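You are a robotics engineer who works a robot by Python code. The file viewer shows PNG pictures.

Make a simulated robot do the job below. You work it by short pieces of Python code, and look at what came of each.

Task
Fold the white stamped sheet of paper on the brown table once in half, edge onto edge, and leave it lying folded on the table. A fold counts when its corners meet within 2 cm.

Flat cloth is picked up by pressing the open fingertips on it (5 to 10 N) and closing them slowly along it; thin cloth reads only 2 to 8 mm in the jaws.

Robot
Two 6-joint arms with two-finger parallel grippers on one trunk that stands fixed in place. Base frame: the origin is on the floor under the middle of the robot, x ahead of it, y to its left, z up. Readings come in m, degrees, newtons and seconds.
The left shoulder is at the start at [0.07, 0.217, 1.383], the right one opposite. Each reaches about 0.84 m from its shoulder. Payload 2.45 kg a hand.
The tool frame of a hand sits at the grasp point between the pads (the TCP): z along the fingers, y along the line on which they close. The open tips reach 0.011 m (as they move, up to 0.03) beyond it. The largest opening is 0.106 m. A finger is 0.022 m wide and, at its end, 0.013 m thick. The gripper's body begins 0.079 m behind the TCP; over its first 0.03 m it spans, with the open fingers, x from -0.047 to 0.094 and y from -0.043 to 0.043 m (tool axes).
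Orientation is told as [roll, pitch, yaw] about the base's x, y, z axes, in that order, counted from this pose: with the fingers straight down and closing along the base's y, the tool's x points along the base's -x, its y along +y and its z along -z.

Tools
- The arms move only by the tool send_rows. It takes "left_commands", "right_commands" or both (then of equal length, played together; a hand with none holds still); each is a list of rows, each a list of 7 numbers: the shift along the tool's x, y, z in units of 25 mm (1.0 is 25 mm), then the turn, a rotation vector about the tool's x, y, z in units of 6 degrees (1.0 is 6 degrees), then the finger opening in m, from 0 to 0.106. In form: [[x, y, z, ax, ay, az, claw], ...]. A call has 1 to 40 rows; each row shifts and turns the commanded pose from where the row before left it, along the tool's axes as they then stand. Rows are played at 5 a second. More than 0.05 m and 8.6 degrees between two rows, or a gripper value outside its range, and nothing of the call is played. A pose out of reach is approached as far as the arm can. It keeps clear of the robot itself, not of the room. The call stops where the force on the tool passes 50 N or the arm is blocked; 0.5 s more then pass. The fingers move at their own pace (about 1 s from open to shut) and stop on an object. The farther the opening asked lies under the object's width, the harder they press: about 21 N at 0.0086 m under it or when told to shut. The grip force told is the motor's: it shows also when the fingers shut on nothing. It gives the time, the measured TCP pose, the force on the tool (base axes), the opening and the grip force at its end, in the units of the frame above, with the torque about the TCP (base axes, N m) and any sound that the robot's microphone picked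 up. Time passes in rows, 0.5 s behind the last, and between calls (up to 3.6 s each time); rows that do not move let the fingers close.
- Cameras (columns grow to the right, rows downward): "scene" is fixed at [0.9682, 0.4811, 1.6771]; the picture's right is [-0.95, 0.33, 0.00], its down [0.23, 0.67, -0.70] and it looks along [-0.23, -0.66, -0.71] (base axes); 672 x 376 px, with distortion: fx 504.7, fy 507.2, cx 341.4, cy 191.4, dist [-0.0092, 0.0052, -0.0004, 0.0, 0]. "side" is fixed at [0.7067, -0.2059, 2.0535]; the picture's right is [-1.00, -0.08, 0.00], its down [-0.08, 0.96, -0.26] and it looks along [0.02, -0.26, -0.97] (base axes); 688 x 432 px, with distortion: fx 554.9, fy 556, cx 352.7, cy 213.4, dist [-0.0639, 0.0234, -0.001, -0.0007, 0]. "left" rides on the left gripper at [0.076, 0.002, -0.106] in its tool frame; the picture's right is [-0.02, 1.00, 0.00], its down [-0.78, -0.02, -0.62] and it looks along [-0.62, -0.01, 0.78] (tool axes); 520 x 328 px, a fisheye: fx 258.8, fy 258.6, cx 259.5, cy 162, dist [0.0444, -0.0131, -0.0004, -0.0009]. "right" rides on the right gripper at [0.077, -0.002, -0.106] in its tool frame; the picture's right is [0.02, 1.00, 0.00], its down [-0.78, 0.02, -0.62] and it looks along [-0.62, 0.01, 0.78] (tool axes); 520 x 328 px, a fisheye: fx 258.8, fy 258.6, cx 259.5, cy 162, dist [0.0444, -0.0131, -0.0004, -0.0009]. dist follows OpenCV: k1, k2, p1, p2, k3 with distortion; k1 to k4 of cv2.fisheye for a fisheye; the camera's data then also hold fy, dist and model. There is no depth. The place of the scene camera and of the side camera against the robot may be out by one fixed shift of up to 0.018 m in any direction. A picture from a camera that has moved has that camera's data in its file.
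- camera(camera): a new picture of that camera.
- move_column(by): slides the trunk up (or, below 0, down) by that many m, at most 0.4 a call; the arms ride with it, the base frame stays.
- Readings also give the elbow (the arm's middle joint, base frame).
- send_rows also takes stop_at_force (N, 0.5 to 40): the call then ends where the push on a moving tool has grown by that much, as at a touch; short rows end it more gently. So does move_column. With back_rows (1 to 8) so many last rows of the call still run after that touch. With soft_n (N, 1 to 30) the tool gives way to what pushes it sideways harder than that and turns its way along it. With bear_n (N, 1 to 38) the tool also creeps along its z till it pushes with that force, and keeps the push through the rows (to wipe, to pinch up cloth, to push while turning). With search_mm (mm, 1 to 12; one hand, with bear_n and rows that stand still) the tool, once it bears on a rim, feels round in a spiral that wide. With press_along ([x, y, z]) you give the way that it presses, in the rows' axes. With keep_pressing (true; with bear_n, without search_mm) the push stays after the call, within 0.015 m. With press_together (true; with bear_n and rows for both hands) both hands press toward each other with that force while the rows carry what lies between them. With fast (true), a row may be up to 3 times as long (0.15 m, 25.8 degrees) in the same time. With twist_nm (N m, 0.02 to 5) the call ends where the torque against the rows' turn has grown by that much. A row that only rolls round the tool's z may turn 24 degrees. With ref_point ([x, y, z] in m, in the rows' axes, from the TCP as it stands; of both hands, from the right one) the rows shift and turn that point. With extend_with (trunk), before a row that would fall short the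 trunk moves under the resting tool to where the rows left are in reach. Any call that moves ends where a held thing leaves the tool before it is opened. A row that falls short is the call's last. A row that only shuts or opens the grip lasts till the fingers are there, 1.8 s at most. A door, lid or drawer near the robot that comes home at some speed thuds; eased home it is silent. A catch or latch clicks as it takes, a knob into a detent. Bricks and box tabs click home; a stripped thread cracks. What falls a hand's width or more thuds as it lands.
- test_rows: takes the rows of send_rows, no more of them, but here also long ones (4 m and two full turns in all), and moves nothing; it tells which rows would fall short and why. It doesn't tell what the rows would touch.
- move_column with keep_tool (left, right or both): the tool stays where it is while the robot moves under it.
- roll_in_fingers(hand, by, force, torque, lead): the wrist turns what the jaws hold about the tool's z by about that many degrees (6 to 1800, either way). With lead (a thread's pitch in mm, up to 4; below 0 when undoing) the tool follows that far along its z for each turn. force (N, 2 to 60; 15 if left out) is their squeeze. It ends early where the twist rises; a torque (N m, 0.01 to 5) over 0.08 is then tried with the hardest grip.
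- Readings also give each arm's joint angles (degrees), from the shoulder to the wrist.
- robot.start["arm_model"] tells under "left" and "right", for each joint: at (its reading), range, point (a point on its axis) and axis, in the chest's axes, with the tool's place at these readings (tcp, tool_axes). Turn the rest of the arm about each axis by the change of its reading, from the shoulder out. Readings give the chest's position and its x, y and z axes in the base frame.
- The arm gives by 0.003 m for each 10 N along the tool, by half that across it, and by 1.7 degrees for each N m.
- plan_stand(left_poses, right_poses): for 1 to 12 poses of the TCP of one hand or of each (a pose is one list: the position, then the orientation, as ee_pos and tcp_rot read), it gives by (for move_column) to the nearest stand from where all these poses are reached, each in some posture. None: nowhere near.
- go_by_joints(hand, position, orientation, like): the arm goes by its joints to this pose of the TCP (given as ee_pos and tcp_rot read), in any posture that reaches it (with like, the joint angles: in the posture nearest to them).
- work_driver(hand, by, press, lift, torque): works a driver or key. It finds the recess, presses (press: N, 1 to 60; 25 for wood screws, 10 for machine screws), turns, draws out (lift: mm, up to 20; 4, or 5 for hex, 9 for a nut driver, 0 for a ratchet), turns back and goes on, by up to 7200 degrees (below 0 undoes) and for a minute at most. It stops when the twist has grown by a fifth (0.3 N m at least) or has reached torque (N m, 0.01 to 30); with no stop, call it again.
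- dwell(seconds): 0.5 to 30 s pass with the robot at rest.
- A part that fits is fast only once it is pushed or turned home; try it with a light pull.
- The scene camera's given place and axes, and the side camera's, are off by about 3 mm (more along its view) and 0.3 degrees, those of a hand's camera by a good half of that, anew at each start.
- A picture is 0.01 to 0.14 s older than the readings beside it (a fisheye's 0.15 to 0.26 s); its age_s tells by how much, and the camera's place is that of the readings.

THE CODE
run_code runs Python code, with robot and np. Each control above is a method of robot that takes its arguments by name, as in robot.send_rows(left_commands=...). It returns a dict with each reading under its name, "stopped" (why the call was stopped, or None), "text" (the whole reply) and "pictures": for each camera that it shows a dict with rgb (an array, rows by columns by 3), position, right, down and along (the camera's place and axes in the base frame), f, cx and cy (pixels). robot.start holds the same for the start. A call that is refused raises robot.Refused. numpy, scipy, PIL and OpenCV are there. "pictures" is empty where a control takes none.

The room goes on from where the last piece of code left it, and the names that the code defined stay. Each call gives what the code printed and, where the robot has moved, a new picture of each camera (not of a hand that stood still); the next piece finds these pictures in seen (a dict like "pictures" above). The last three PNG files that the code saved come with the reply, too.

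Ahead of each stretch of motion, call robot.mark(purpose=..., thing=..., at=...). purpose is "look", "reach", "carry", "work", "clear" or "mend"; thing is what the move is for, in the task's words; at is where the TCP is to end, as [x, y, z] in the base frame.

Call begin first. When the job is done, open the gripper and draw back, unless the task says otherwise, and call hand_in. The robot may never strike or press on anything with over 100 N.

Request:
begin()

```text
The code runs in /workdir/runs/start0.
clock: 0.0
left_ee_pos: [0.5307, 0.2151, 0.9424]
left_tcp_rot: [0.1, 0.1, 0.0]
left_force: [-0.3, 0.3, 0.6]
left_torque: [0.01, 0.0, 0.0]
left_opening: 0.1062
left_finger_force: 0.2
left_joint angles: [21.9, 0.0, 0.0, 80.9, 0.0, -102.7, 0.0]
left_elbow: [0.2089, 0.2173, 1.1185]
right_ee_pos: [0.3313, -0.4281, 0.9423]
right_tcp_rot: [0.0, 0.1, -0.1]
right_force: [1.0, -0.3, 0.2]
right_torque: [0.01, 0.02, 0.0]
right_opening: 0.1058
right_finger_force: 0.0
right_joint angles: [-40.6, 89.9, 0.0, 110.8, 73.0, -52.5, 26.5]
right_elbow: [0.0901, -0.5126, 1.3633]
trunk travel left (down, up): [-0.856, 0.084]
chest position: [0.0023, -0.0024, 1.3833]
chest axes: [[1.0, -0.0004, -0.0024], [0.0004, 1.0, 0.0012], [0.0024, -0.0012, 1.0]]
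at 0 s; pictures: scene, right, left, side
```

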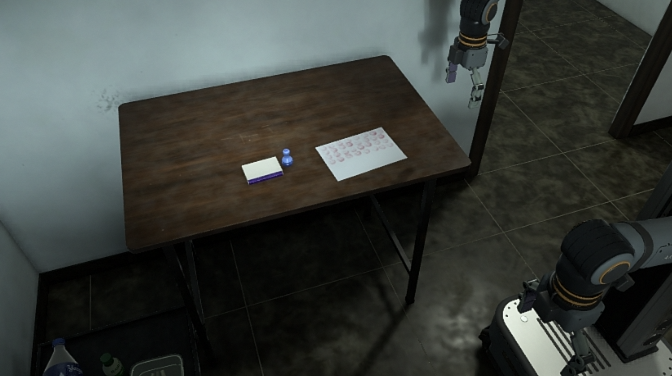

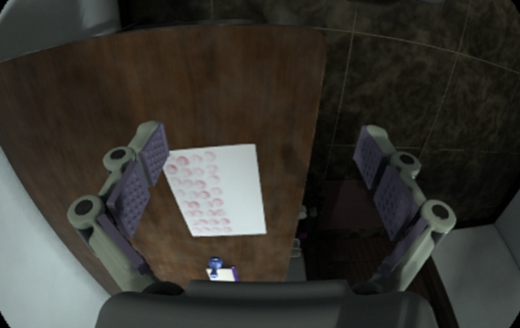

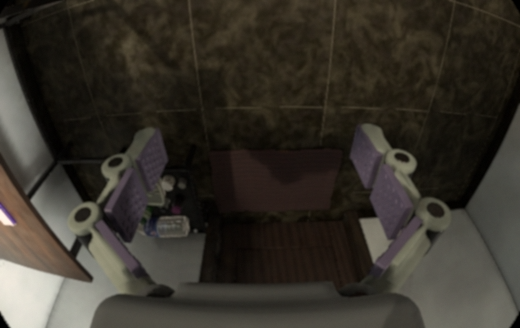

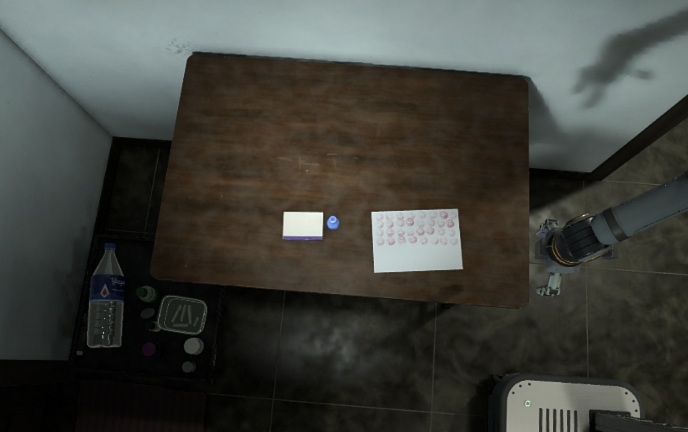

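```python
import json, cv2
from PIL import Image
print(robot.start.keys())
for k,v in robot.start['pictures'].items():
    print(k,{a:(b if a!='rgb' else b.shape) for a,b in v.items()})
print(robot.start['arm_model'])
P=robot.start['pictures']
def crop(pic,box,s,name):
    im=Image.fromarray(pic['rgb']).crop(box)
    im=im.resize((im.width*s,im.height*s),Image.BICUBIC); im.save(name)
crop(P['side'],(330,180,540,320),5,'a.png')
crop(P['scene'],(280,100,480,220),5,'b.png')
crop(P['right'],(130,100,330,290),5,'c.png')
```

```text
dict_keys(['stopped', 'text', 'clock', 'left_ee_pos', 'left_tcp_rot', 'left_force', 'left_torque', 'left_opening', 'left_finger_force', 'left_joint angles', 'left_elbow', 'right_ee_pos', 'right_tcp_rot', 'right_force', 'right_torque', 'right_opening', 'right_finger_force', 'right_joint angles', 'right_elbow', 'trunk travel left (down, up)', 'chest position', 'chest axes', 'pictures', 'arm_model'])
scene {'position': array([0.9682, 0.4811, 1.6771]), 'right': array([-0.9456,  0.3253,  0.    ]), 'down': array([ 0.2315,  0.673 , -0.7025]), 'along': array([-0.2285, -0.6643, -0.7117]), 'f': 504.7, 'cx': 341.4, 'cy': 191.4, 'fy': 507.2, 'dist': array([-0.0092,  0.0052, -0.0004,  0.    ,  0.    ]), 'model': 'radial', 'age_s': 0.115, 'rgb': (376, 672, 3)}
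right {'position': array([ 0.2545, -0.4308,  1.0485]), 'right': array([-2.100e-02,  9.998e-01,  7.000e-04]), 'down': array([0.784 , 0.0161, 0.6206]), 'along': array([ 0.6204,  0.0135, -0.7841]), 'f': 258.8, 'cx': 259.5, 'cy': 162.0, 'fy': 258.6, 'dist': array([ 0.0444, -0.0131, -0.0004, -0.0009]), 'model': 'fisheye', 'age_s': 0.215, 'rgb': (328, 520, 3)}
left {'position': array([0.4537, 0.2169, 1.0485]), 'right': array([ 2.170e-02,  9.998e-01, -2.000e-04]), 'down': array([ 0.7842, -0.017 ,  0.6203]), 'along': array([ 0.6201, -0.0135, -0.7844]), 'f': 258.8, 'cx': 259.5, 'cy': 162.0, 'fy': 258.6, 'dist': array([ 0.0444, -0.0131, -0.0004, -0.0009]), 'model': 'fisheye', 'age_s': 0.198, 'rgb': (328, 520, 3)}
side {'position': array([ 0.7067, -0.2059,  2.0535]), 'right': array([-0.9967, -0.0806,  0.    ]), 'down': array([-0.0778,  0.9628, -0.2586]), 'along': array([ 0.0208, -0.2578, -0.966 ]), 'f': 554.9, 'cx': 352.7, 'cy': 213.4, 'fy': 556.0, 'dist': array([-0.0639,  0.0234, -0.001 , -0.0007,  0.    ]), 'model': 'radial', 'age_s': 0.11, 'rgb': (432, 688, 3)}
{'left': {'at': [21.88, 0.01, 0.0, 80.94, 0.01, -102.74, -0.01], 'range': [[-66.0, 170.0], [-23.0, 147.0], [0.0, 0.0], [2.0, 144.0], [-164.0, 164.0], [-115.0, 55.0], [-172.0, 172.0]], 'point': [[0.0667, 0.1493, 0.0004], [0.0667, 0.2183, 0.0003], [0.1001, 0.2182, -0.0824], [0.2056, 0.2181, -0.2645], [0.3128, 0.2181, -0.2702], [0.5265, 0.2181, -0.221], [0.5267, 0.2181, -0.276]], 'axis': [[0.0, -1.0, 0.0012], [0.9271, 0.0004, 0.3749], [0.0, 0.0, 0.0], [0.0001, -1.0, 0.0009], [-0.9746, -0.0003, -0.2242], [0.0, -1.0, 0.0012], [-0.0037, 0.0012, 1.0]], 'slides': [False, False, False, False, False, False, False], 'tcp': [0.5273, 0.2179, -0.438], 'tool_axes': [[-1.0, 0.0002, -0.0037], [0.0002, 1.0, -0.0012], [0.0037, -0.0012, -1.0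]]}, 'right': {'at': [-40.55, 89.86, 0.0, 110.78, 72.98, -52.55, 26.53], 'range': [[-66.0, 170.0], [-23.0, 147.0], [0.0, 0.0], [2.0, 144.0], [-164.0, 164.0], [-115.0, 55.0], [-172.0, 172.0]], 'point': [[0.0667, -0.146, 0.0008], [0.0667, -0.215, 0.0009], [0.0665, -0.3043, 0.0008], [0.0887, -0.5127, -0.0185], [0.1701, -0.5038, -0.0879], [0.3263, -0.4262, -0.2207], [0.3265, -0.4262, -0.2757]], 'axis': [[0.0, -1.0, 0.0012], [-0.7614, 0.0008, 0.6483], [0.0, 0.0, 0.0], [0.6483, -0.0015, 0.7614], [0.7124, 0.3541, -0.6059], [0.4467, -0.8947, 0.0023], [0.0035, -0.0008, -1.0]], 'slides': [False, False, False, False, False, False, False], 'tcp': [0.3271, -0.4263, -0.4377], 'tool_axes': [[-1.0, 0.0, -0.0035], [0.0, 1.0, -0.0008], [0.0035, -0.0008, -1.0]]}}
at 0 s; pictures: a.png, b.png, c.png
```

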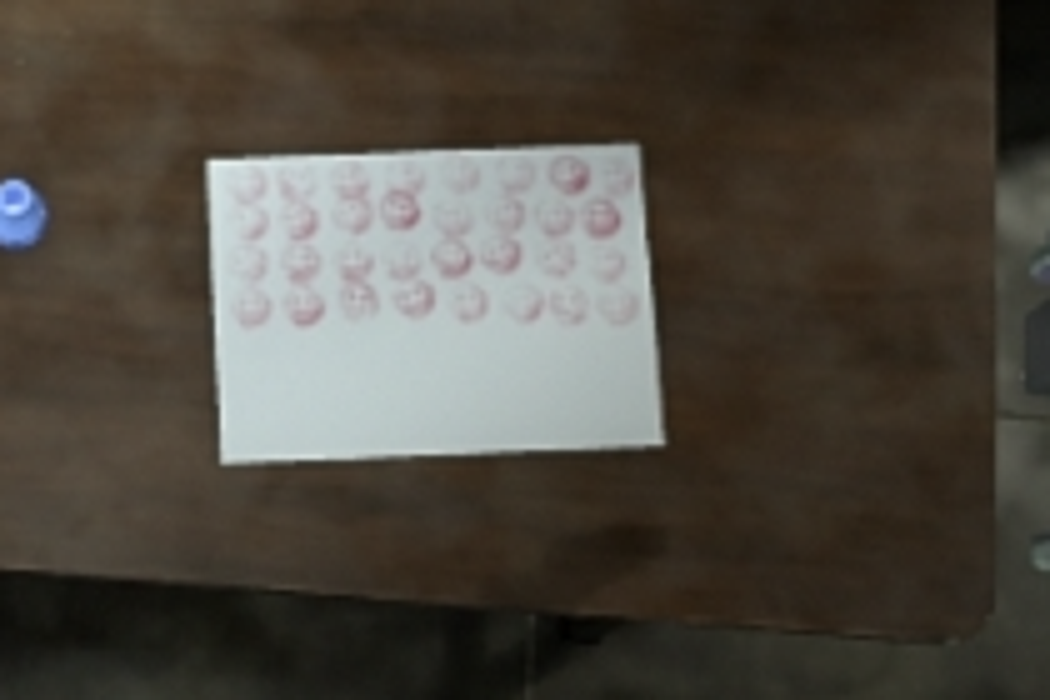

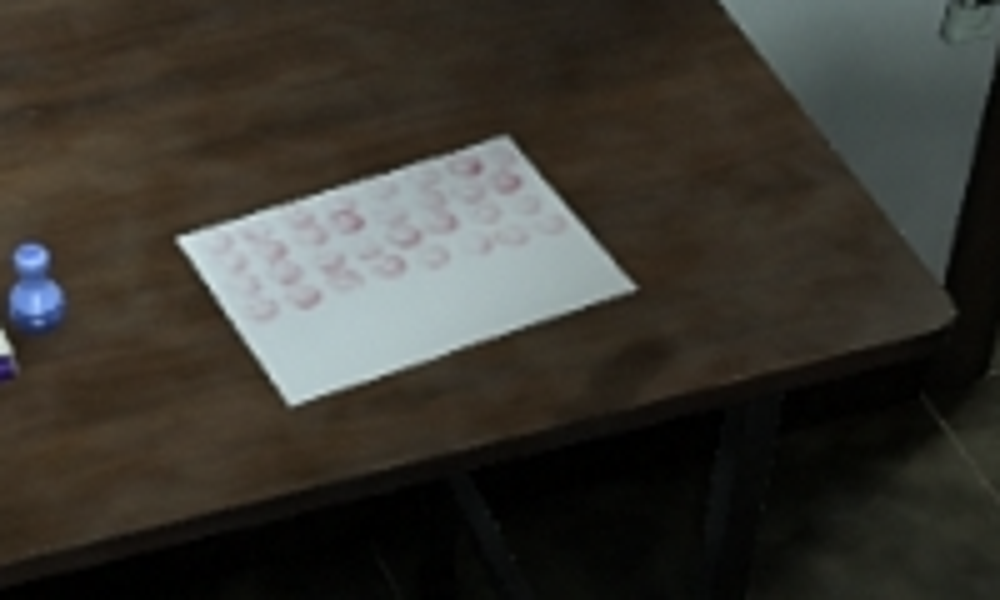

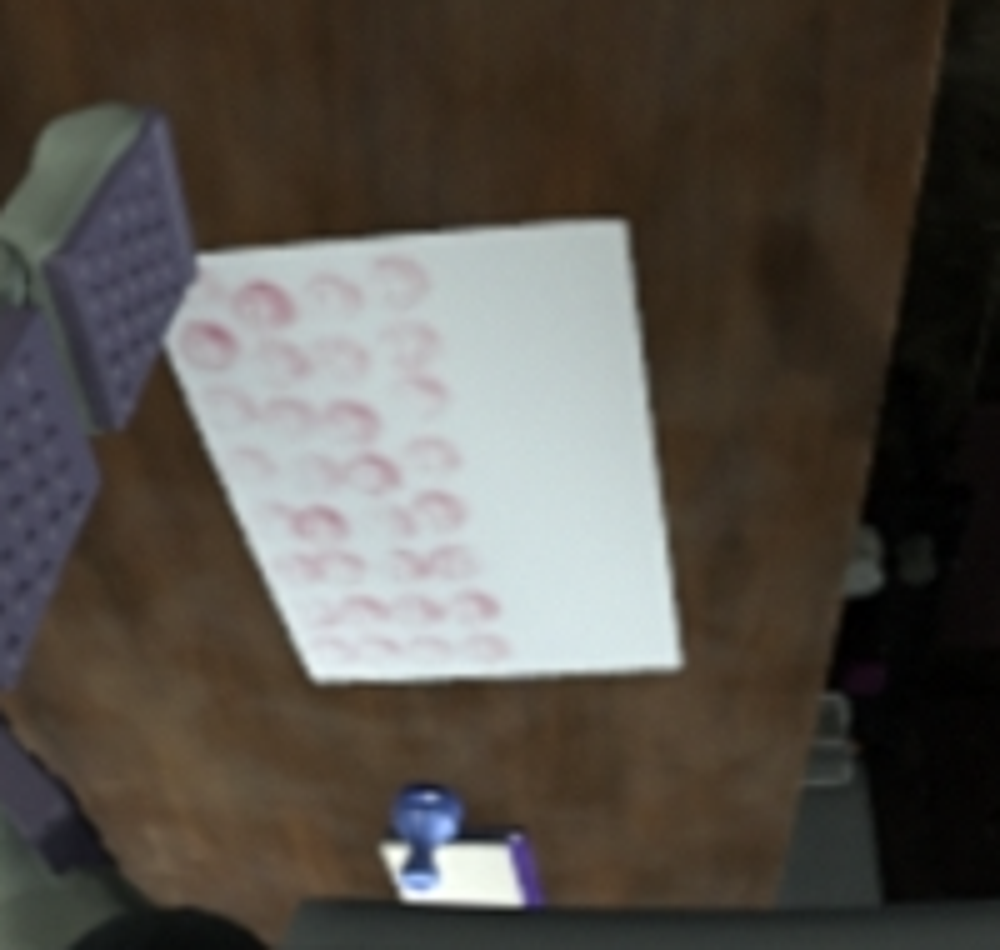

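```python
from scipy.spatial.transform import Rotation as Rot
from scipy.optimize import least_squares
def Kof(p): return np.array([[p['f'],0,p['cx']],[0,p['fy'],p['cy']],[0,0,1.]])
def ray(p,uv):
    uv=np.array(uv,float).reshape(1,1,2)
    if p['model']=='fisheye': n=cv2.fisheye.undistortPoints(uv,Kof(p),np.array(p['dist'],float))[0,0]
    else: n=cv2.undistortPoints(uv,Kof(p),np.array(p['dist'],float))[0,0]
    d=n[0]*p['right']+n[1]*p['down']+p['along']
    return np.array(p['position']),d/np.linalg.norm(d)
def proj(p,X):
    X=np.array(X,float).reshape(-1,3)-p['position']
    c=np.stack([X@p['right'],X@p['down'],X@p['along']],1)
    if p['model']=='fisheye':
        r=np.hypot(c[:,0],c[:,1]); th=np.arctan2(r,c[:,2]); k=p['dist']
        td=th*(1+k[0]*th**2+k[1]*th**4+k[2]*th**6+k[3]*th**8)
        s=td/np.maximum(r,1e-9)
        return np.stack([p['f']*c[:,0]*s+p['cx'],p['fy']*c[:,1]*s+p['cy']],1)
    return cv2.projectPoints(c,np.zeros(3),np.zeros(3),Kof(p),np.array(p['dist'],float))[0].reshape(-1,2)
def onz(p,uv,z):
    o,d=ray(p,uv); return o+d*(z-o[2])/d[2]
def tri(rs):
    A=np.zeros((3,3));b=np.zeros(3)
    for o,d in rs:
        M=np.eye(3)-np.outer(d,d);A+=M;b+=M@o
    X=np.linalg.solve(A,b)
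    return X,[np.linalg.norm(np.cross(X-o,d)) for o,d in rs]
def c2(box,s,u,v): return (box[0]+(u+.5)/s-.5, box[1]+(v+.5)/s-.5)
sd=[c2((330,180),5,*q) for q in [(207,160),(639,143),(666,443),(221,464)]]
sc=[c2((280,100),5,*q) for q in [(175,238),(507,134),(638,289),(291,407)]]
rr=[c2((130,100),5,*q) if q else None for q in [(314,685),None,(628,219),(684,667)]]
np.set_printoptions(precision=4,suppress=True)
for a,b,c in zip(sd,sc,rr):
    print('ss',tri([ray(P['side'],a),ray(P['scene'],b)]))
    if c: print('   all',tri([ray(P['side'],a),ray(P['scene'],b),ray(P['right'],c)]), tri([ray(P['side'],a),ray(P['right'],c)]))
for z in (0.72,0.74,0.75,0.76):
    print(z,[onz(P['side'],a,z) for a in sd],[onz(P['right'],a,z) for a in rr if a])
```

```text
ss (array([ 0.6903, -0.5577,  0.7644]), [np.float64(0.0006209043107943023), np.float64(0.0006209043107942881)])
   all (array([ 0.6884, -0.5609,  0.7538]), [np.float64(0.0024293058683580067), np.float64(0.005693414937027186), np.float64(0.005878959771802707)]) (array([ 0.6909, -0.5607,  0.7469]), [np.float64(0.00199927387795851), np.float64(0.00199927387795868)])
ss (array([ 0.4822, -0.5824,  0.7656]), [np.float64(0.0013661125961035735), np.float64(0.0013661125961036923)])
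ss (array([ 0.4638, -0.4379,  0.7618]), [np.float64(0.0015047824225985888), np.float64(0.0015047824225985155)])
   all (array([ 0.4601, -0.4377,  0.7552]), [np.float64(0.0043120906731440424), np.float64(0.004533630588281514), np.float64(0.007271692192960686)]) (array([ 0.4615, -0.4368,  0.7463]), [np.float64(0.004538546543747886), np.float64(0.004538546543747971)])
ss (array([ 0.6725, -0.4114,  0.7629]), [np.float64(0.0013066010509966558), np.float64(0.0013066010509967863)])
   all (array([ 0.6698, -0.4129,  0.7531]), [np.float64(0.003631197523088177), np.float64(0.005488806139835094), np.float64(0.0066034343634769664)]) (array([ 0.6727, -0.4114,  0.7457]), [np.float64(0.0032250928951651266), np.float64(0.003225092895165107)])
0.72 [array([ 0.6904, -0.5701,  0.72  ]), array([ 0.4755, -0.5962,  0.72  ]), array([ 0.4574, -0.446 ,  0.72  ]), array([ 0.6726, -0.4188,  0.72  ])] [array([ 0.7292, -0.5699,  0.72  ]), array([ 0.4781, -0.4325,  0.72  ]), array([ 0.707 , -0.4064,  0.72  ])]
0.74 [array([ 0.6906, -0.5646,  0.74  ]), array([ 0.479 , -0.5904,  0.74  ]), array([ 0.4611, -0.4424,  0.74  ]), array([ 0.6731, -0.4156,  0.74  ])] [array([ 0.7003, -0.5614,  0.74  ]), array([ 0.4645, -0.4324,  0.74  ]), array([ 0.6794, -0.4079,  0.74  ])]
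0.75 [array([ 0.6907, -0.5619,  0.75  ]), array([ 0.4807, -0.5874,  0.75  ]), array([ 0.463 , -0.4406,  0.75  ]), array([ 0.6734, -0.414 ,  0.75  ])] [array([ 0.6858, -0.5572,  0.75  ]), array([ 0.4577, -0.4323,  0.75  ]), array([ 0.6656, -0.4086,  0.75  ])]
0.76 [array([ 0.6909, -0.5591,  0.76  ]), array([ 0.4825, -0.5845,  0.76  ]), array([ 0.4648, -0.4388,  0.76  ]), array([ 0.6736, -0.4124,  0.76  ])] [array([ 0.6714, -0.553 ,  0.76  ]), array([ 0.4509, -0.4323,  0.76  ]), array([ 0.6519, -0.4094,  0.76  ])]
at 0 s; pictures: none, as the robot has not moved
```

```python
from scipy.ndimage import map_coordinates, gaussian_filter
def edgepts(p,A,B,n=40,w=4,t0=.08,t1=.92,inside=None):
    # A,B: 3D guess of edge ends; returns subpixel image points
    g=p['rgb'][...,0].astype(float); out=[]
    for t in np.linspace(t0,t1,n):
        X=A+(B-A)*t; u=proj(p,[X,X+(B-A)*.01]); d=u[1]-u[0]; d/=np.linalg.norm(d); nn=np.array([-d[1],d[0]])
        s=np.linspace(-w,w,8*w+1); pts=u[0]+s[:,None]*nn
        if pts.min()<1 or pts[:,0].max()>g.shape[1]-2 or pts[:,1].max()>g.shape[0]-2: continue
        v=map_coordinates(g,[pts[:,1],pts[:,0]],order=1)
        if abs(v[0]-v[-1])<50: continue
        gr=np.abs(np.gradient(v)); k=gr.argmax(); m=(np.abs(s-s[k])<1.6)
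        out.append(u[0]+nn*(gr[m]@s[m])/gr[m].sum())
    return np.array(out)
def fitquad(p,C,z,w=4,rng=None):
    L=[]
    for i in range(4):
        r=(rng or {}).get(i,(.08,.92))
        e=edgepts(p,C[i],C[(i+1)%4],w=w,t0=r[0],t1=r[1]); X=np.array([onz(p,u,z)[:2] for u in e])
        for _ in range(3):
            m=X.mean(0); d=np.linalg.svd(X-m)[2][0]; nn=np.array([-d[1],d[0]]); res=(X-m)@nn
            X=X[np.abs(res)<max(2.2*res.std(),2e-4)]
        L.append((nn,nn@m))
    return np.array([np.r_[np.linalg.solve([L[i-1][0],L[i][0]],[L[i-1][1],L[i][1]]),z] for i in range(4)])
def desc(C):
    print(C, 'sides',[round(np.linalg.norm(C[i]-C[(i+1)%4]),4) for i in range(4)],'ctr',C.mean(0),'ang',[round(np.degrees(np.arctan2(*(C[a]-C[b])[1::-1])),2) for a,b in[(0,1),(3,2),(3,0),(2,1)]])
Cs=fitquad(P['side'],np.array([onz(P['side'],a,.763) for a in sd]),.763); desc(Cs)
Cc=fitquad(P['scene'],np.array([onz(P['scene'],a,.763) for a in sc]),.763); desc(Cc)
C0=np.array([[.6858,-.5572,.75],[.478,-.581,.75],[.4577,-.4323,.75],[.6656,-.4086,.75]])
Cr=fitquad(P['right'],C0,.75,rng={0:(.05,.75),1:(.25,.95)}); desc(Cr)
sh=Cr.mean(0)-Cs.mean(0); print('shift',sh)
for n,uv in dict(t1=(528,306),t2=(529,77),t3=(188,52),t4=(150,277),stamp=(333,224),pad1=(323,240),pad2=(283,212)).items(): print(n,onz(P['side'],uv,.763)+sh)
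c=Cr.mean(0)
print(robot.plan_stand(right_poses=[[c[0],c[1],.76,0,0,96.5]])['text'])
print(robot.plan_stand(left_poses=[[.47,-.44,.77,-70,0,0]])['text'])
crop(P['scene'],(420,0,540,130),7,'a.png')
crop(P['left'],(0,100,520,328),2,'b.png')
crop(P['side'],(500,160,688,320),5,'c.png')
```

```text
[[ 0.6915 -0.5587  0.763 ]
 [ 0.4835 -0.5836  0.763 ]
 [ 0.466  -0.437   0.763 ]
 [ 0.6737 -0.4123  0.763 ]] sides [np.float64(0.2095), np.float64(0.1476), np.float64(0.2092), np.float64(0.1474)] ctr [ 0.5786 -0.4979  0.763 ] ang [np.float64(6.82), np.float64(6.77), np.float64(96.92), np.float64(96.81)]
[[ 0.6892 -0.5594  0.763 ]
 [ 0.4803 -0.5839  0.763 ]
 [ 0.4634 -0.437   0.763 ]
 [ 0.672  -0.4113  0.763 ]] sides [np.float64(0.2103), np.float64(0.1478), np.float64(0.2102), np.float64(0.149)] ctr [ 0.5762 -0.4979  0.763 ] ang [np.float64(6.7), np.float64(7.02), np.float64(96.61), np.float64(96.57)]
[[ 0.683  -0.5574  0.75  ]
 [ 0.4738 -0.5811  0.75  ]
 [ 0.457  -0.4332  0.75  ]
 [ 0.666  -0.4095  0.75  ]] sides [np.float64(0.2106), np.float64(0.1489), np.float64(0.2104), np.float64(0.1488)] ctr [ 0.5699 -0.4953  0.75  ] ang [np.float64(6.47), np.float64(6.47), np.float64(96.54), np.float64(96.48)]
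shift [-0.0087  0.0026 -0.013 ]
t1 [ 0.3017 -0.3587  0.75  ]
t2 [ 0.2976 -0.9502  0.75  ]
t3 [ 1.1939 -0.9508  0.75  ]
t4 [ 1.1891 -0.3547  0.75  ]
stamp [ 0.7707 -0.5177  0.75  ]
pad1 [ 0.7909 -0.4768  0.75  ]
pad2 [ 0.8935 -0.5376  0.75  ]
by: -0.4
by: None
at 0 s; pictures: scene, side, a.png, b.png, c.png
```

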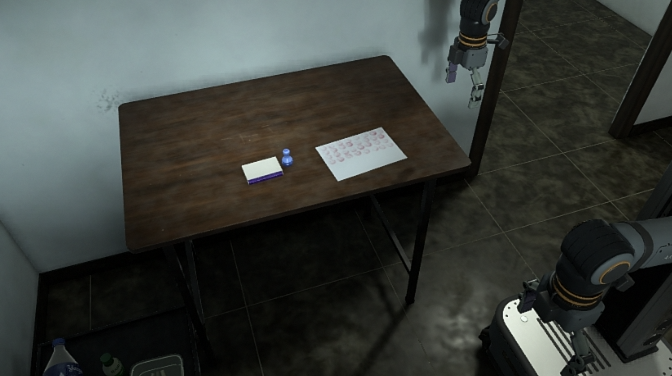

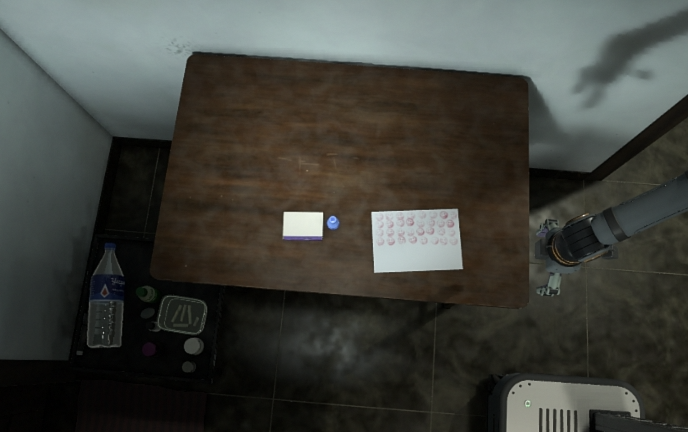

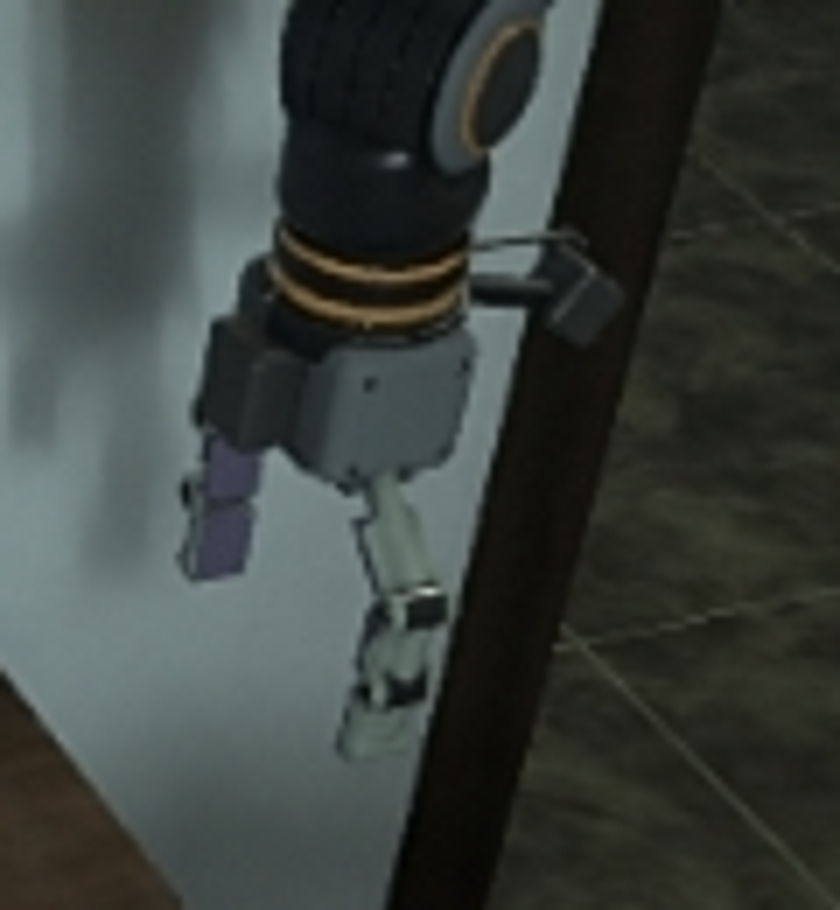

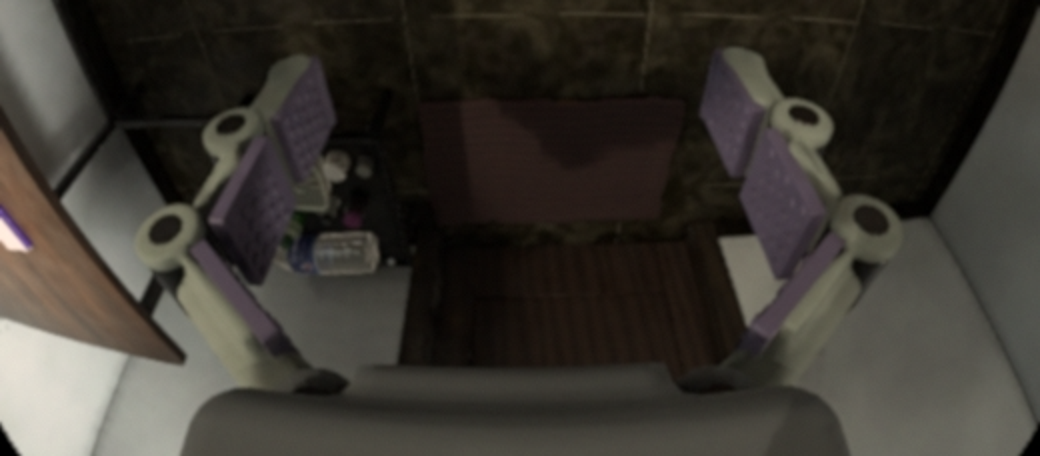

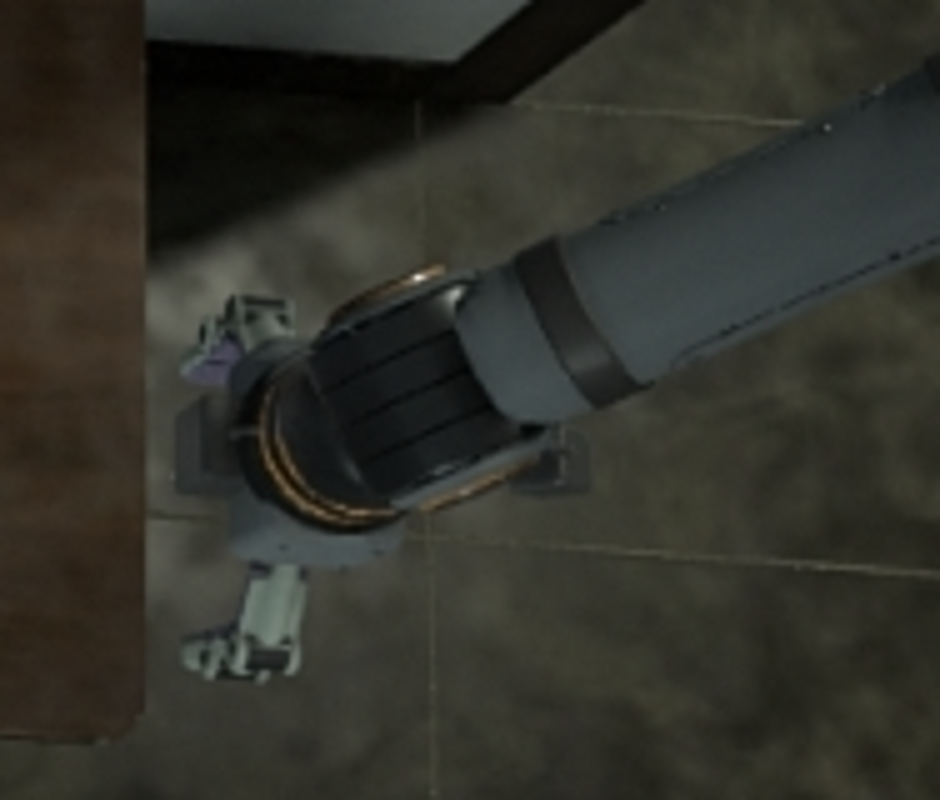

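```python
AM=robot.start['arm_model']['right']
R0=np.diag([-1.,1,-1])
def Rof(rpy): return Rot.from_euler('xyz',rpy,degrees=True).as_matrix()@R0
def rpyof(R): return Rot.from_matrix(R@R0.T).as_euler('xyz',degrees=True)
CH=np.array(robot.start['chest position']); CA=np.array(robot.start['chest axes']).T
IDX=[0,1,3,4,5,6]
def fk(q,dz=0):
    R=np.eye(3);t=np.zeros(3);pts=[]
    for i in range(7):
        p=np.array(AM['point'][i]); pts.append(R@p+t)
        if i==2: continue
        a=np.array(AM['axis'][i]); Ri=Rot.from_rotvec(a/np.linalg.norm(a)*np.radians(q[i]-AM['at'][i])).as_matrix()
        t=t+R@(p-Ri@p); R=R@Ri
    W=lambda x: CA@x+CH+[0,0,dz]
    return W(R@np.array(AM['tcp'])+t), CA@R@np.array(AM['tool_axes']).T, [W(p) for p in pts]
lo=np.array([AM['range'][i][0] for i in IDX]);hi=np.array([AM['range'][i][1] for i in IDX])
def full(x): q=np.zeros(7); q[IDX]=x; return q
def ik(p,R,dz,q0):
    def f(x):
        a,B,_=fk(full(x),dz); return np.r_[(a-p)*10,Rot.from_matrix(B@R.T).as_rotvec()]
    s=least_squares(f,np.clip(np.array(q0,float)[IDX],lo+.1,hi-.1),bounds=(lo,hi))
    return full(s.x),np.linalg.norm(s.fun)
q0=np.array(robot.start['right_joint angles'])
print(fk(q0)[:2])
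def tilt(yaw,t):
    # hand turned about its own x by t degrees
    return Rof([0,0,yaw])@Rot.from_rotvec([np.radians(t),0,0]).as_matrix()
rs=np.random.RandomState(0)
for dz in (-.2,-.25,-.3,-.35,-.4):
  for nm,p,R in [('pinch',[.569,-.495,.775],tilt(96.5,0)),('lift',[.569,-.495,.88],tilt(96.5,0)),('lay+',[.52,-.5,.78],tilt(96.5,50)),('lay-',[.58,-.5,.78],tilt(96.5,-50))]:
    sols=[]
    for k in range(5):
        q,e=ik(np.array(p),R,dz,q0 if k==0 else full(rs.uniform(lo,hi)))
        if e<.01 and not any(np.abs(q-s).max()<3 for s in sols): sols.append(q)
    print(dz,nm,R[:,2].round(2),[(s.round(0).tolist(),fk(s,dz)[2][3].round(2).tolist()) for s in sols])
```

```text
(array([ 0.328 , -0.4281,  0.9442]), array([[-1.    , -0.0006,  0.0009],
       [-0.0006,  1.    ,  0.0007],
       [-0.0009,  0.0007, -1.    ]]))
-0.2 pinch [ 0.  0. -1.] [([46.0, 29.0, 0.0, 40.0, 20.0, -89.0, -119.0], [0.27, -0.36, 1.02])]
-0.2 lift [ 0.  0. -1.] [([47.0, 33.0, 0.0, 54.0, 23.0, -106.0, -116.0], [0.27, -0.38, 1.04])]
-0.2 lay+ [ 0.76  0.09 -0.64] [([-17.0, 60.0, 0.0, 87.0, 80.0, -23.0, -114.0], [0.06, -0.48, 1.03])]
-0.2 lay- [-0.76 -0.09 -0.64] []
-0.25 pinch [ 0.  0. -1.] [([45.0, 31.0, 0.0, 49.0, 22.0, -98.0, -117.0], [0.27, -0.37, 0.98])]
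-0.25 lift [ 0.  0. -1.] [([-60.0, 146.0, 0.0, 57.0, 161.0, -60.0, -117.0], [0.3, -0.38, 1.23]), ([51.0, 34.0, 0.0, 57.0, 22.0, -112.0, -116.0], [0.28, -0.38, 1.0])]
-0.25 lay+ [ 0.76  0.09 -0.64] [([-28.0, 80.0, 0.0, 94.0, 86.0, -13.0, -100.0], [0.07, -0.51, 1.07]), ([-28.0, 80.0, 0.0, 94.0, -94.0, 13.0, 80.0], [0.07, -0.51, 1.07])]
-0.25 lay- [-0.76 -0.09 -0.64] []
-0.3 pinch [ 0.  0. -1.] [([47.0, 33.0, 0.0, 54.0, 23.0, -105.0, -116.0], [0.27, -0.38, 0.94])]
-0.3 lift [ 0.  0. -1.] [([-54.0, 146.0, 0.0, 58.0, 159.0, -65.0, -116.0], [0.29, -0.38, 1.21])]
-0.3 lay+ [ 0.76  0.09 -0.64] []
-0.3 lay- [-0.76 -0.09 -0.64] []
-0.35 pinch [ 0.  0. -1.] [([-60.0, 146.0, 0.0, 57.0, 161.0, -60.0, -117.0], [0.3, -0.38, 1.13]), ([51.0, 34.0, 0.0, 57.0, 22.0, -111.0, -116.0], [0.28, -0.38, 0.9])]
-0.35 lift [ 0.  0. -1.] [([-49.0, 147.0, 0.0, 56.0, 158.0, -71.0, -116.0], [0.28, -0.38, 1.17])]
-0.35 lay+ [ 0.76  0.09 -0.64] []
-0.35 lay- [-0.76 -0.09 -0.64] []
-0.4 pinch [ 0.  0. -1.] [([-54.0, 146.0, 0.0, 58.0, 159.0, -65.0, -116.0], [0.29, -0.38, 1.1])]
-0.4 lift [ 0.  0. -1.] []
-0.4 lay+ [ 0.76  0.09 -0.64] []
-0.4 lay- [-0.76 -0.09 -0.64] []
at 0 s; pictures: none, as the robot has not moved
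```

```python
from scipy.spatial.transform import Slerp
last=robot.start
def cur(): return np.array(last['right_ee_pos']),Rof(last['right_tcp_rot'])
def rows_from(poses,start=None):
    p,R=start or cur(); out=[]
    for q,S,g in poses:
        out.append([*(R.T@(np.array(q)-p)/.025),*(Rot.from_matrix(R.T@S).as_rotvec(degrees=True)/6),float(g)]); p,R=np.array(q),S
    return [[float(x) for x in r] for r in out]
def seg(p0,R0_,g0,p1,R1,g1,n,ease=True):
    sl=Slerp([0,1],Rot.from_matrix([R0_,R1])); out=[]
    for i in range(1,n+1):
        t=i/n
        if ease: t=.5*t+.5*(3*t*t-2*t**3)
        out.append((np.array(p0)+(np.array(p1)-np.array(p0))*t,sl(t).as_matrix(),g0+(g1-g0)*t))
    return out
def show(r):
    global last
    last=r
    print('stopped',r['stopped'],'t',r['clock'],'pos',r['right_ee_pos'],'rot',r['right_tcp_rot'],'F',r['right_force'],'T',r.get('right_torque'),'open',r['right_opening'],'ff',r['right_finger_force'],'q',r['right_joint angles'])
    extra=[l for l in r['text'].split('\n') if not l.startswith(('left_','right_','clock','chest','trunk'))]
    if extra: print(extra)
def trace(poses,dz,q):
    for i,(p,R,g) in enumerate(poses):
        q,e=ik(np.array(p),R,dz,q); print(i,np.round(p,3),q.round(0),round(e,3),fk(q,dz)[2][3].round(2))
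    return q
YAW=96.5; CEN=np.array([.5692,-.4953,.751])
p,R=cur()
way=seg(p,R,.106,[CEN[0],CEN[1],1.03],tilt(YAW,0),.06,16)
q=trace(way,0,q0)
print(robot.test_rows(right_commands=rows_from(way))['text'])
q=trace(seg([.569,-.495,.83],tilt(YAW,0),0,[.569,-.495,.775],tilt(YAW,0),0,2)+seg([.569,-.495,.775],tilt(YAW,0),0,[.569,-.495,.87],tilt(YAW,0),0,2)+seg([.569,-.495,.87],tilt(YAW,0),0,[.50,-.503,.78],tilt(YAW,55),0,8),-.2,q)
```

```text
0 [ 0.34  -0.431  0.946] [-29.  73.   0. 109.  65. -68.  16.] 0.0 [ 0.05 -0.5   1.29]
1 [ 0.351 -0.434  0.95 ] [-24.  69.   0. 107.  63. -73.   9.] 0.0 [ 0.05 -0.5   1.27]
2 [ 0.365 -0.438  0.955] [-19.  65.   0. 105.  61. -78.   0.] 0.0 [ 0.06 -0.49  1.25]
3 [ 0.38  -0.442  0.96 ] [-14.  60.   0. 102.  58. -83.  -9.] 0.0 [ 0.06 -0.48  1.23]
4 [ 0.396 -0.446  0.966] [ -8.  56.   0.  99.  56. -87. -19.] 0.0 [ 0.07 -0.47  1.22]
5 [ 0.414 -0.451  0.973] [ -3.  53.   0.  96.  53. -91. -29.] 0.0 [ 0.09 -0.45  1.2 ]
6 [ 0.432 -0.456  0.979] [  3.  49.   0.  92.  49. -94. -39.] 0.0 [ 0.11 -0.44  1.19]
7 [ 0.45  -0.462  0.986] [  9.  46.   0.  88.  46. -97. -50.] 0.0 [ 0.13 -0.43  1.18]
8 [ 0.469 -0.467  0.993] [ 14.  43.   0.  83.  42. -99. -60.] 0.0 [ 0.15 -0.42  1.18]
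9 [ 0.487 -0.472  1.   ] [  19.   41.    0.   79.   39. -101.  -71.] 0.0 [ 0.17 -0.41  1.18]
10 [ 0.504 -0.477  1.006] [  24.   39.    0.   74.   35. -101.  -81.] 0.0 [ 0.19 -0.4   1.18]
11 [ 0.521 -0.482  1.012] [  29.   37.    0.   69.   32. -101.  -90.] 0.0 [ 0.21 -0.39  1.19]
12 [ 0.536 -0.486  1.018] [  34.   35.    0.   63.   29. -101.  -98.] 0.0 [ 0.23 -0.39  1.2 ]
13 [ 0.549 -0.49   1.023] [  38.   34.    0.   58.   26. -100. -106.] 0.0 [ 0.25 -0.38  1.21]
14 [ 0.56  -0.493  1.027] [  42.   32.    0.   53.   24. -100. -112.] 0.0 [ 0.26 -0.38  1.22]
15 [ 0.569 -0.495  1.03 ] [  45.   32.    0.   49.   22.  -98. -117.] 0.0 [ 0.27 -0.37  1.23]
every row is in reach
0 [ 0.569 -0.495  0.802] [  45.   31.    0.   45.   21.  -94. -118.] 0.0 [ 0.27 -0.37  1.02]
1 [ 0.569 -0.495  0.775] [  46.   29.    0.   40.   20.  -89. -119.] 0.0 [ 0.27 -0.36  1.02]
2 [ 0.569 -0.495  0.822] [  45.   31.    0.   48.   22.  -97. -117.] 0.0 [ 0.27 -0.37  1.03]
3 [ 0.569 -0.495  0.87 ] [  47.   33.    0.   54.   22. -104. -116.] 0.0 [ 0.27 -0.38  1.03]
4 [ 0.563 -0.496  0.862] [  40.   36.    0.   62.   30. -101. -113.] 0.0 [ 0.25 -0.39  1.02]
5 [ 0.555 -0.497  0.852] [  30.   41.    0.   71.   40.  -94. -109.] 0.0 [ 0.21 -0.41  1.  ]
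6 [ 0.545 -0.498  0.839] [  19.   48.    0.   79.   50.  -83. -105.] 0.0 [ 0.16 -0.44  1.  ]
7 [ 0.534 -0.499  0.825] [   6.   56.    0.   85.   61.  -66. -102.] 0.0 [ 0.11 -0.46  1.02]
8 [ 0.524 -0.5    0.811] [  -7.   63.    0.   89.   69.  -46. -100.] 0.0 [ 0.08 -0.48  1.05]
9 [ 0.514 -0.501  0.798] [ -18.   67.    0.   90.   76.  -29. -103.] 0.0 [ 0.06 -0.49  1.06]
10 [ 0.506 -0.502  0.788] [ -24.   67.    0.   90.   86.  -17. -112.] 0.0 [ 0.05 -0.49  1.07]
11 [ 0.5   -0.503  0.78 ] [ -26.   65.    0.   88.  104.  -11. -132.] 0.0 [ 0.04 -0.49  1.06]
at 0 s; pictures: scene, side
```

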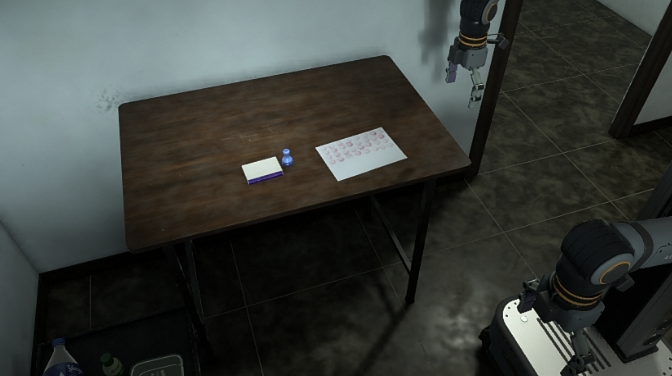

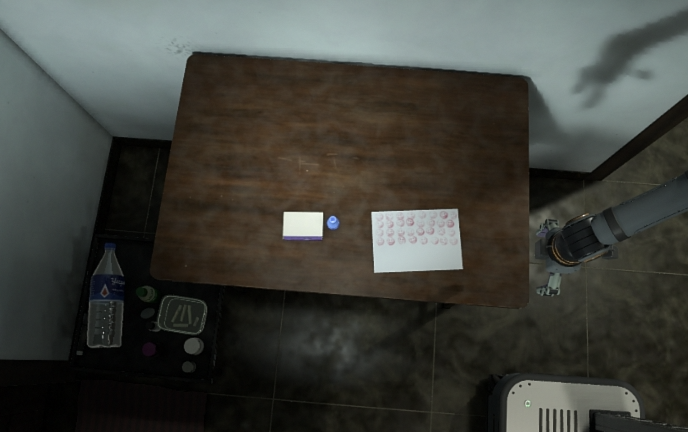

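```python
robot.mark(purpose='reach',thing='white stamped sheet of paper',at=[CEN[0],CEN[1],0.83])
show(robot.send_rows(right_commands=rows_from(way)))
assert last['stopped'] is None and abs(last['right_ee_pos'][2]-1.03)<.01
show(robot.move_column(by=-0.2))
print(last['chest position'])
```

```text
stopped None t 4.6 pos [0.5674, -0.4949, 1.0326] rot [-0.3, -0.2, 96.4] F [0.1, 0.1, 0.1] T [0.0, 0.02, 0.0] open 0.0596 ff 0.2 q [42.7, 32.8, 0.0, 53.7, 24.1, -100.0, -115.4]
["right joints allow a turn about the tool's z of: [280.0, -50.0]"]
stopped None t 7.7 pos [0.5672, -0.4959, 0.8335] rot [-0.3, -0.2, 96.4] F [0.5, 0.4, -0.6] T [0.04, -0.02, -0.01] open 0.0596 ff 0.0 q [43.0, 32.7, 0.0, 53.4, 23.9, -100.0, -115.5]
[0.0034, -0.0006, 1.1826]
at 8 s; pictures: scene, right, left, side
```

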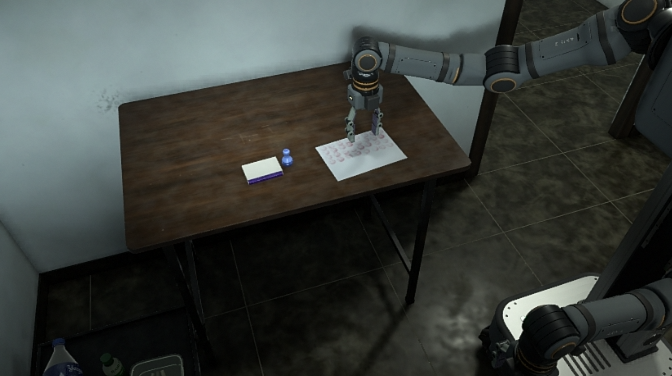

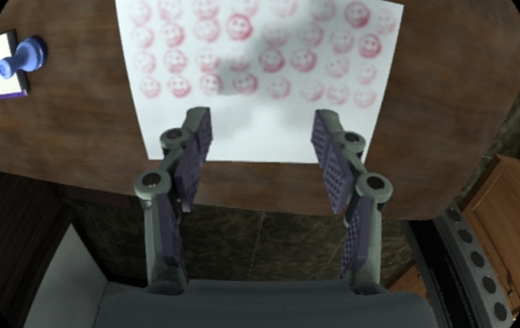

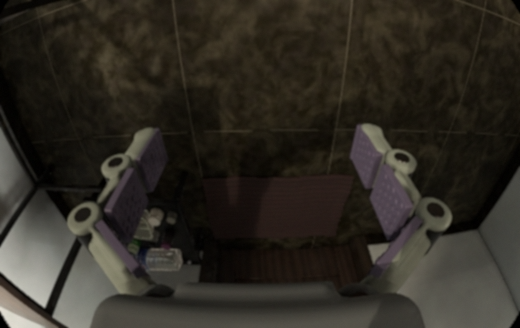

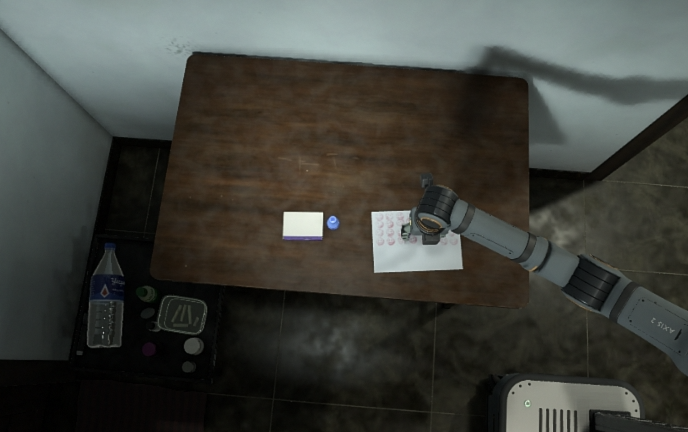

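```python
H1=seen['right']; print({k:v for k,v in H1.items() if k!='rgb'})
def line(p,A,B,z,t0,t1,w=6):
    e=edgepts(p,A,B,w=w,t0=t0,t1=t1); X=np.array([onz(p,u,z)[:2] for u in e]); return X
u=np.array([np.cos(np.radians(6.5)),np.sin(np.radians(6.5))]); v=np.array([-u[1],u[0]])
for z in (.749,.751,.753):
    Cz=Cr.copy(); Cz[:,2]=z
    out=[]
    for nm,A,B,t0,t1,ax,ot in [('far',Cz[0],Cz[3],.1,.92,u,v),('near',Cz[1],Cz[2],.05,.85,u,v),('inner',Cz[2],Cz[3],.3,.68,v,u)]:
        X=line(H1,A,B,z,t0,t1)-CEN[:2]; k=np.polyfit(X@ot,X@ax,1); out.append((nm,len(X),round(k[1],4),round(np.degrees(k[0]),2)))
    print(z,out)
p,R=cur()
im=cv2.resize(H1['rgb'],None,fx=3,fy=3,interpolation=cv2.INTER_CUBIC)
for zt in (.02,.025,.03):
  for sy in (-1,1):
    for sx in (-1,1):
        a=proj(H1,p+R@np.array([sx*.011,sy*.0298,zt]))[0]; cv2.circle(im,tuple(((a+.5)*3-.5).round().astype(int).tolist()),2,(255,0,0),-1)
Image.fromarray(im[150:750,350:1250]).save('a.png')
crop(seen['scene'],(300,60,430,190),7,'b.png')
```

```text
{'position': array([ 0.5746, -0.5702,  0.9381]), 'right': array([-0.9911, -0.1332, -0.0041]), 'down': array([-0.1067,  0.7754,  0.6225]), 'along': array([-0.0797,  0.6174, -0.7826]), 'f': 258.8, 'cx': 259.5, 'cy': 162.0, 'fy': 258.6, 'dist': array([ 0.0444, -0.0131, -0.0004, -0.0009]), 'model': 'fisheye', 'age_s': 0.221}
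0.749 [('far', 40, np.float64(0.1033), np.float64(0.05)), ('near', 38, np.float64(-0.107), np.float64(0.2)), ('inner', 40, np.float64(0.0745), np.float64(-0.51))]
0.751 [('far', 40, np.float64(0.1022), np.float64(0.07)), ('near', 37, np.float64(-0.1058), np.float64(0.19)), ('inner', 40, np.float64(0.0729), np.float64(-0.51))]
0.753 [('far', 40, np.float64(0.1012), np.float64(-0.12)), ('near', 37, np.float64(-0.1047), np.float64(0.21)), ('inner', 40, np.float64(0.0713), np.float64(-0.48))]
at 8 s; pictures: a.png, b.png
```

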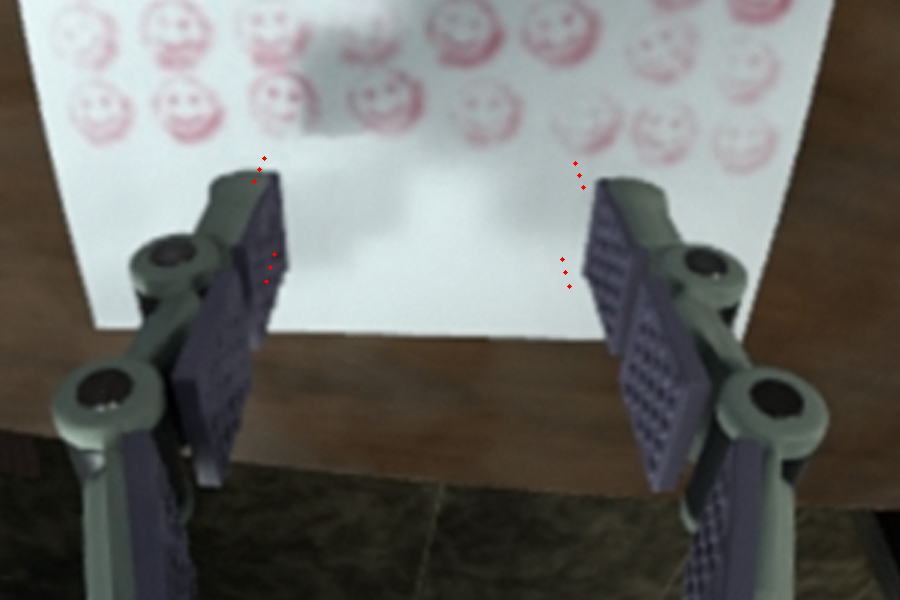

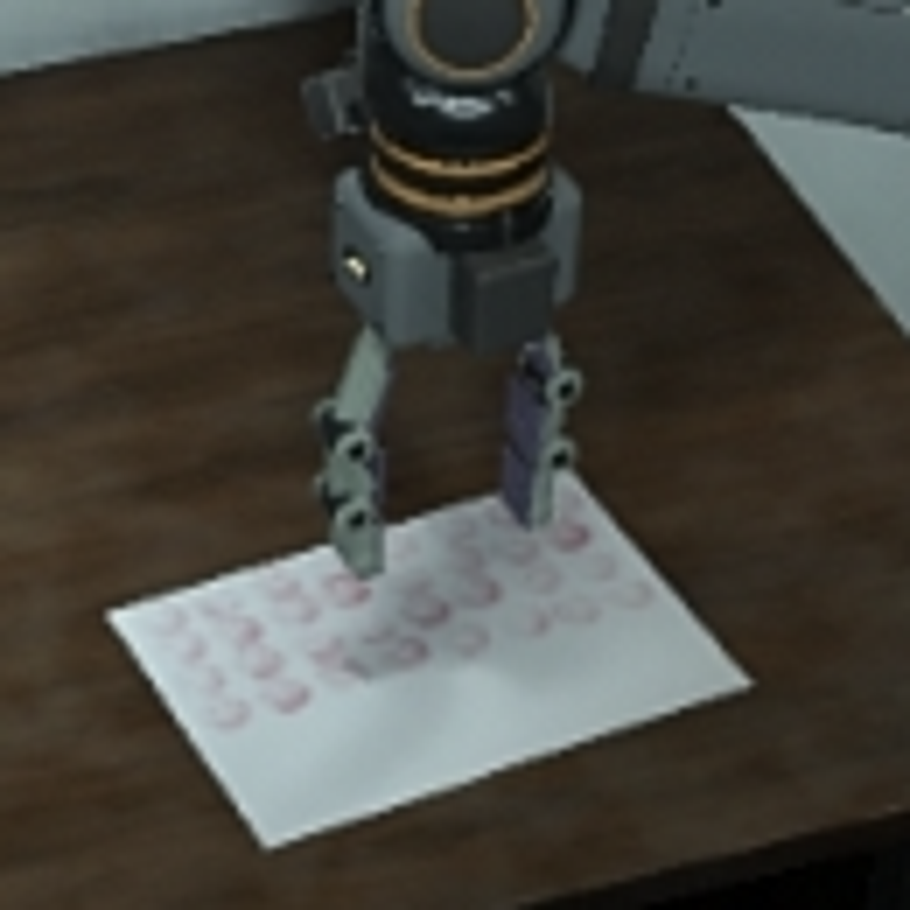

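```python
p,R=cur()
def toolray(pic,uv,p,R):
    o,d=ray(pic,uv); return R.T@(o-p),R.T@d
def h3(u_,v_): return ((u_+350+.5)/3-.5,(v_+150+.5)/3-.5)
# symmetric pairs on the +x face of the fingers
for nm,a,b,x in [('tip',(278,175),(597,181),.011),('tip far',(289,268),(584,273),-.011),('knuckle1',(173,250),(706,262),.012),('knuckle2',(104,387),(777,398),.014)]:
    o=[]
    for uv in (a,b):
        oo,d=toolray(H1,h3(*uv),p,R); o.append(oo+d*(x-oo[0])/d[0])
    print(nm,o,'mid y',(o[0][1]+o[1][1])/2)
S=seen['scene']
shc=np.array([CEN[0],CEN[1],.75])-Cc.mean(0); print(shc)
im=cv2.resize(S['rgb'],None,fx=12,fy=12,interpolation=cv2.INTER_CUBIC)
for sy in (-1,1):
    for sx in (-1,1):
      for zt in (.023,.0):
        a=proj(S,p+R@np.array([sx*.011,sy*.0298,zt])-shc)[0]; cv2.circle(im,tuple(((a+.5)*12-.5).round().astype(int).tolist()),3,(255,0,0),-1)
Image.fromarray(im[100*12:155*12,330*12:400*12]).save('a.png')
S=seen['side']; shs=np.array([CEN[0],CEN[1],.75])-Cs.mean(0)
im=cv2.resize(S['rgb'],None,fx=10,fy=10,interpolation=cv2.INTER_CUBIC)
for sy in (-1,1):
    for sx in (-1,1):
        a=proj(S,p+R@np.array([sx*.011,sy*.0298,.023])-shs)[0]; cv2.circle(im,tuple(((a+.5)*10-.5).round().astype(int).tolist()),3,(255,0,0),-1)
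Image.fromarray(im[1700:2800,3650:4700]).save('b.png')
```

```text
tip [array([ 0.011 , -0.0258,  0.0224]), array([0.011 , 0.0329, 0.0226])] mid y 0.0035175757670878535
tip far [array([-0.011 , -0.0258,  0.0248]), array([-0.011 ,  0.0337,  0.0249])] mid y 0.003931198740684814
knuckle1 [array([ 0.012 , -0.038 , -0.0052]), array([ 0.012 ,  0.0453, -0.0058])] mid y 0.0036466799596952676
knuckle2 [array([ 0.014 , -0.0373, -0.0392]), array([ 0.014 ,  0.0444, -0.0394])] mid y 0.003517941411188212
[-0.007   0.0026 -0.013 ]
at 8 s; pictures: a.png, b.png
```

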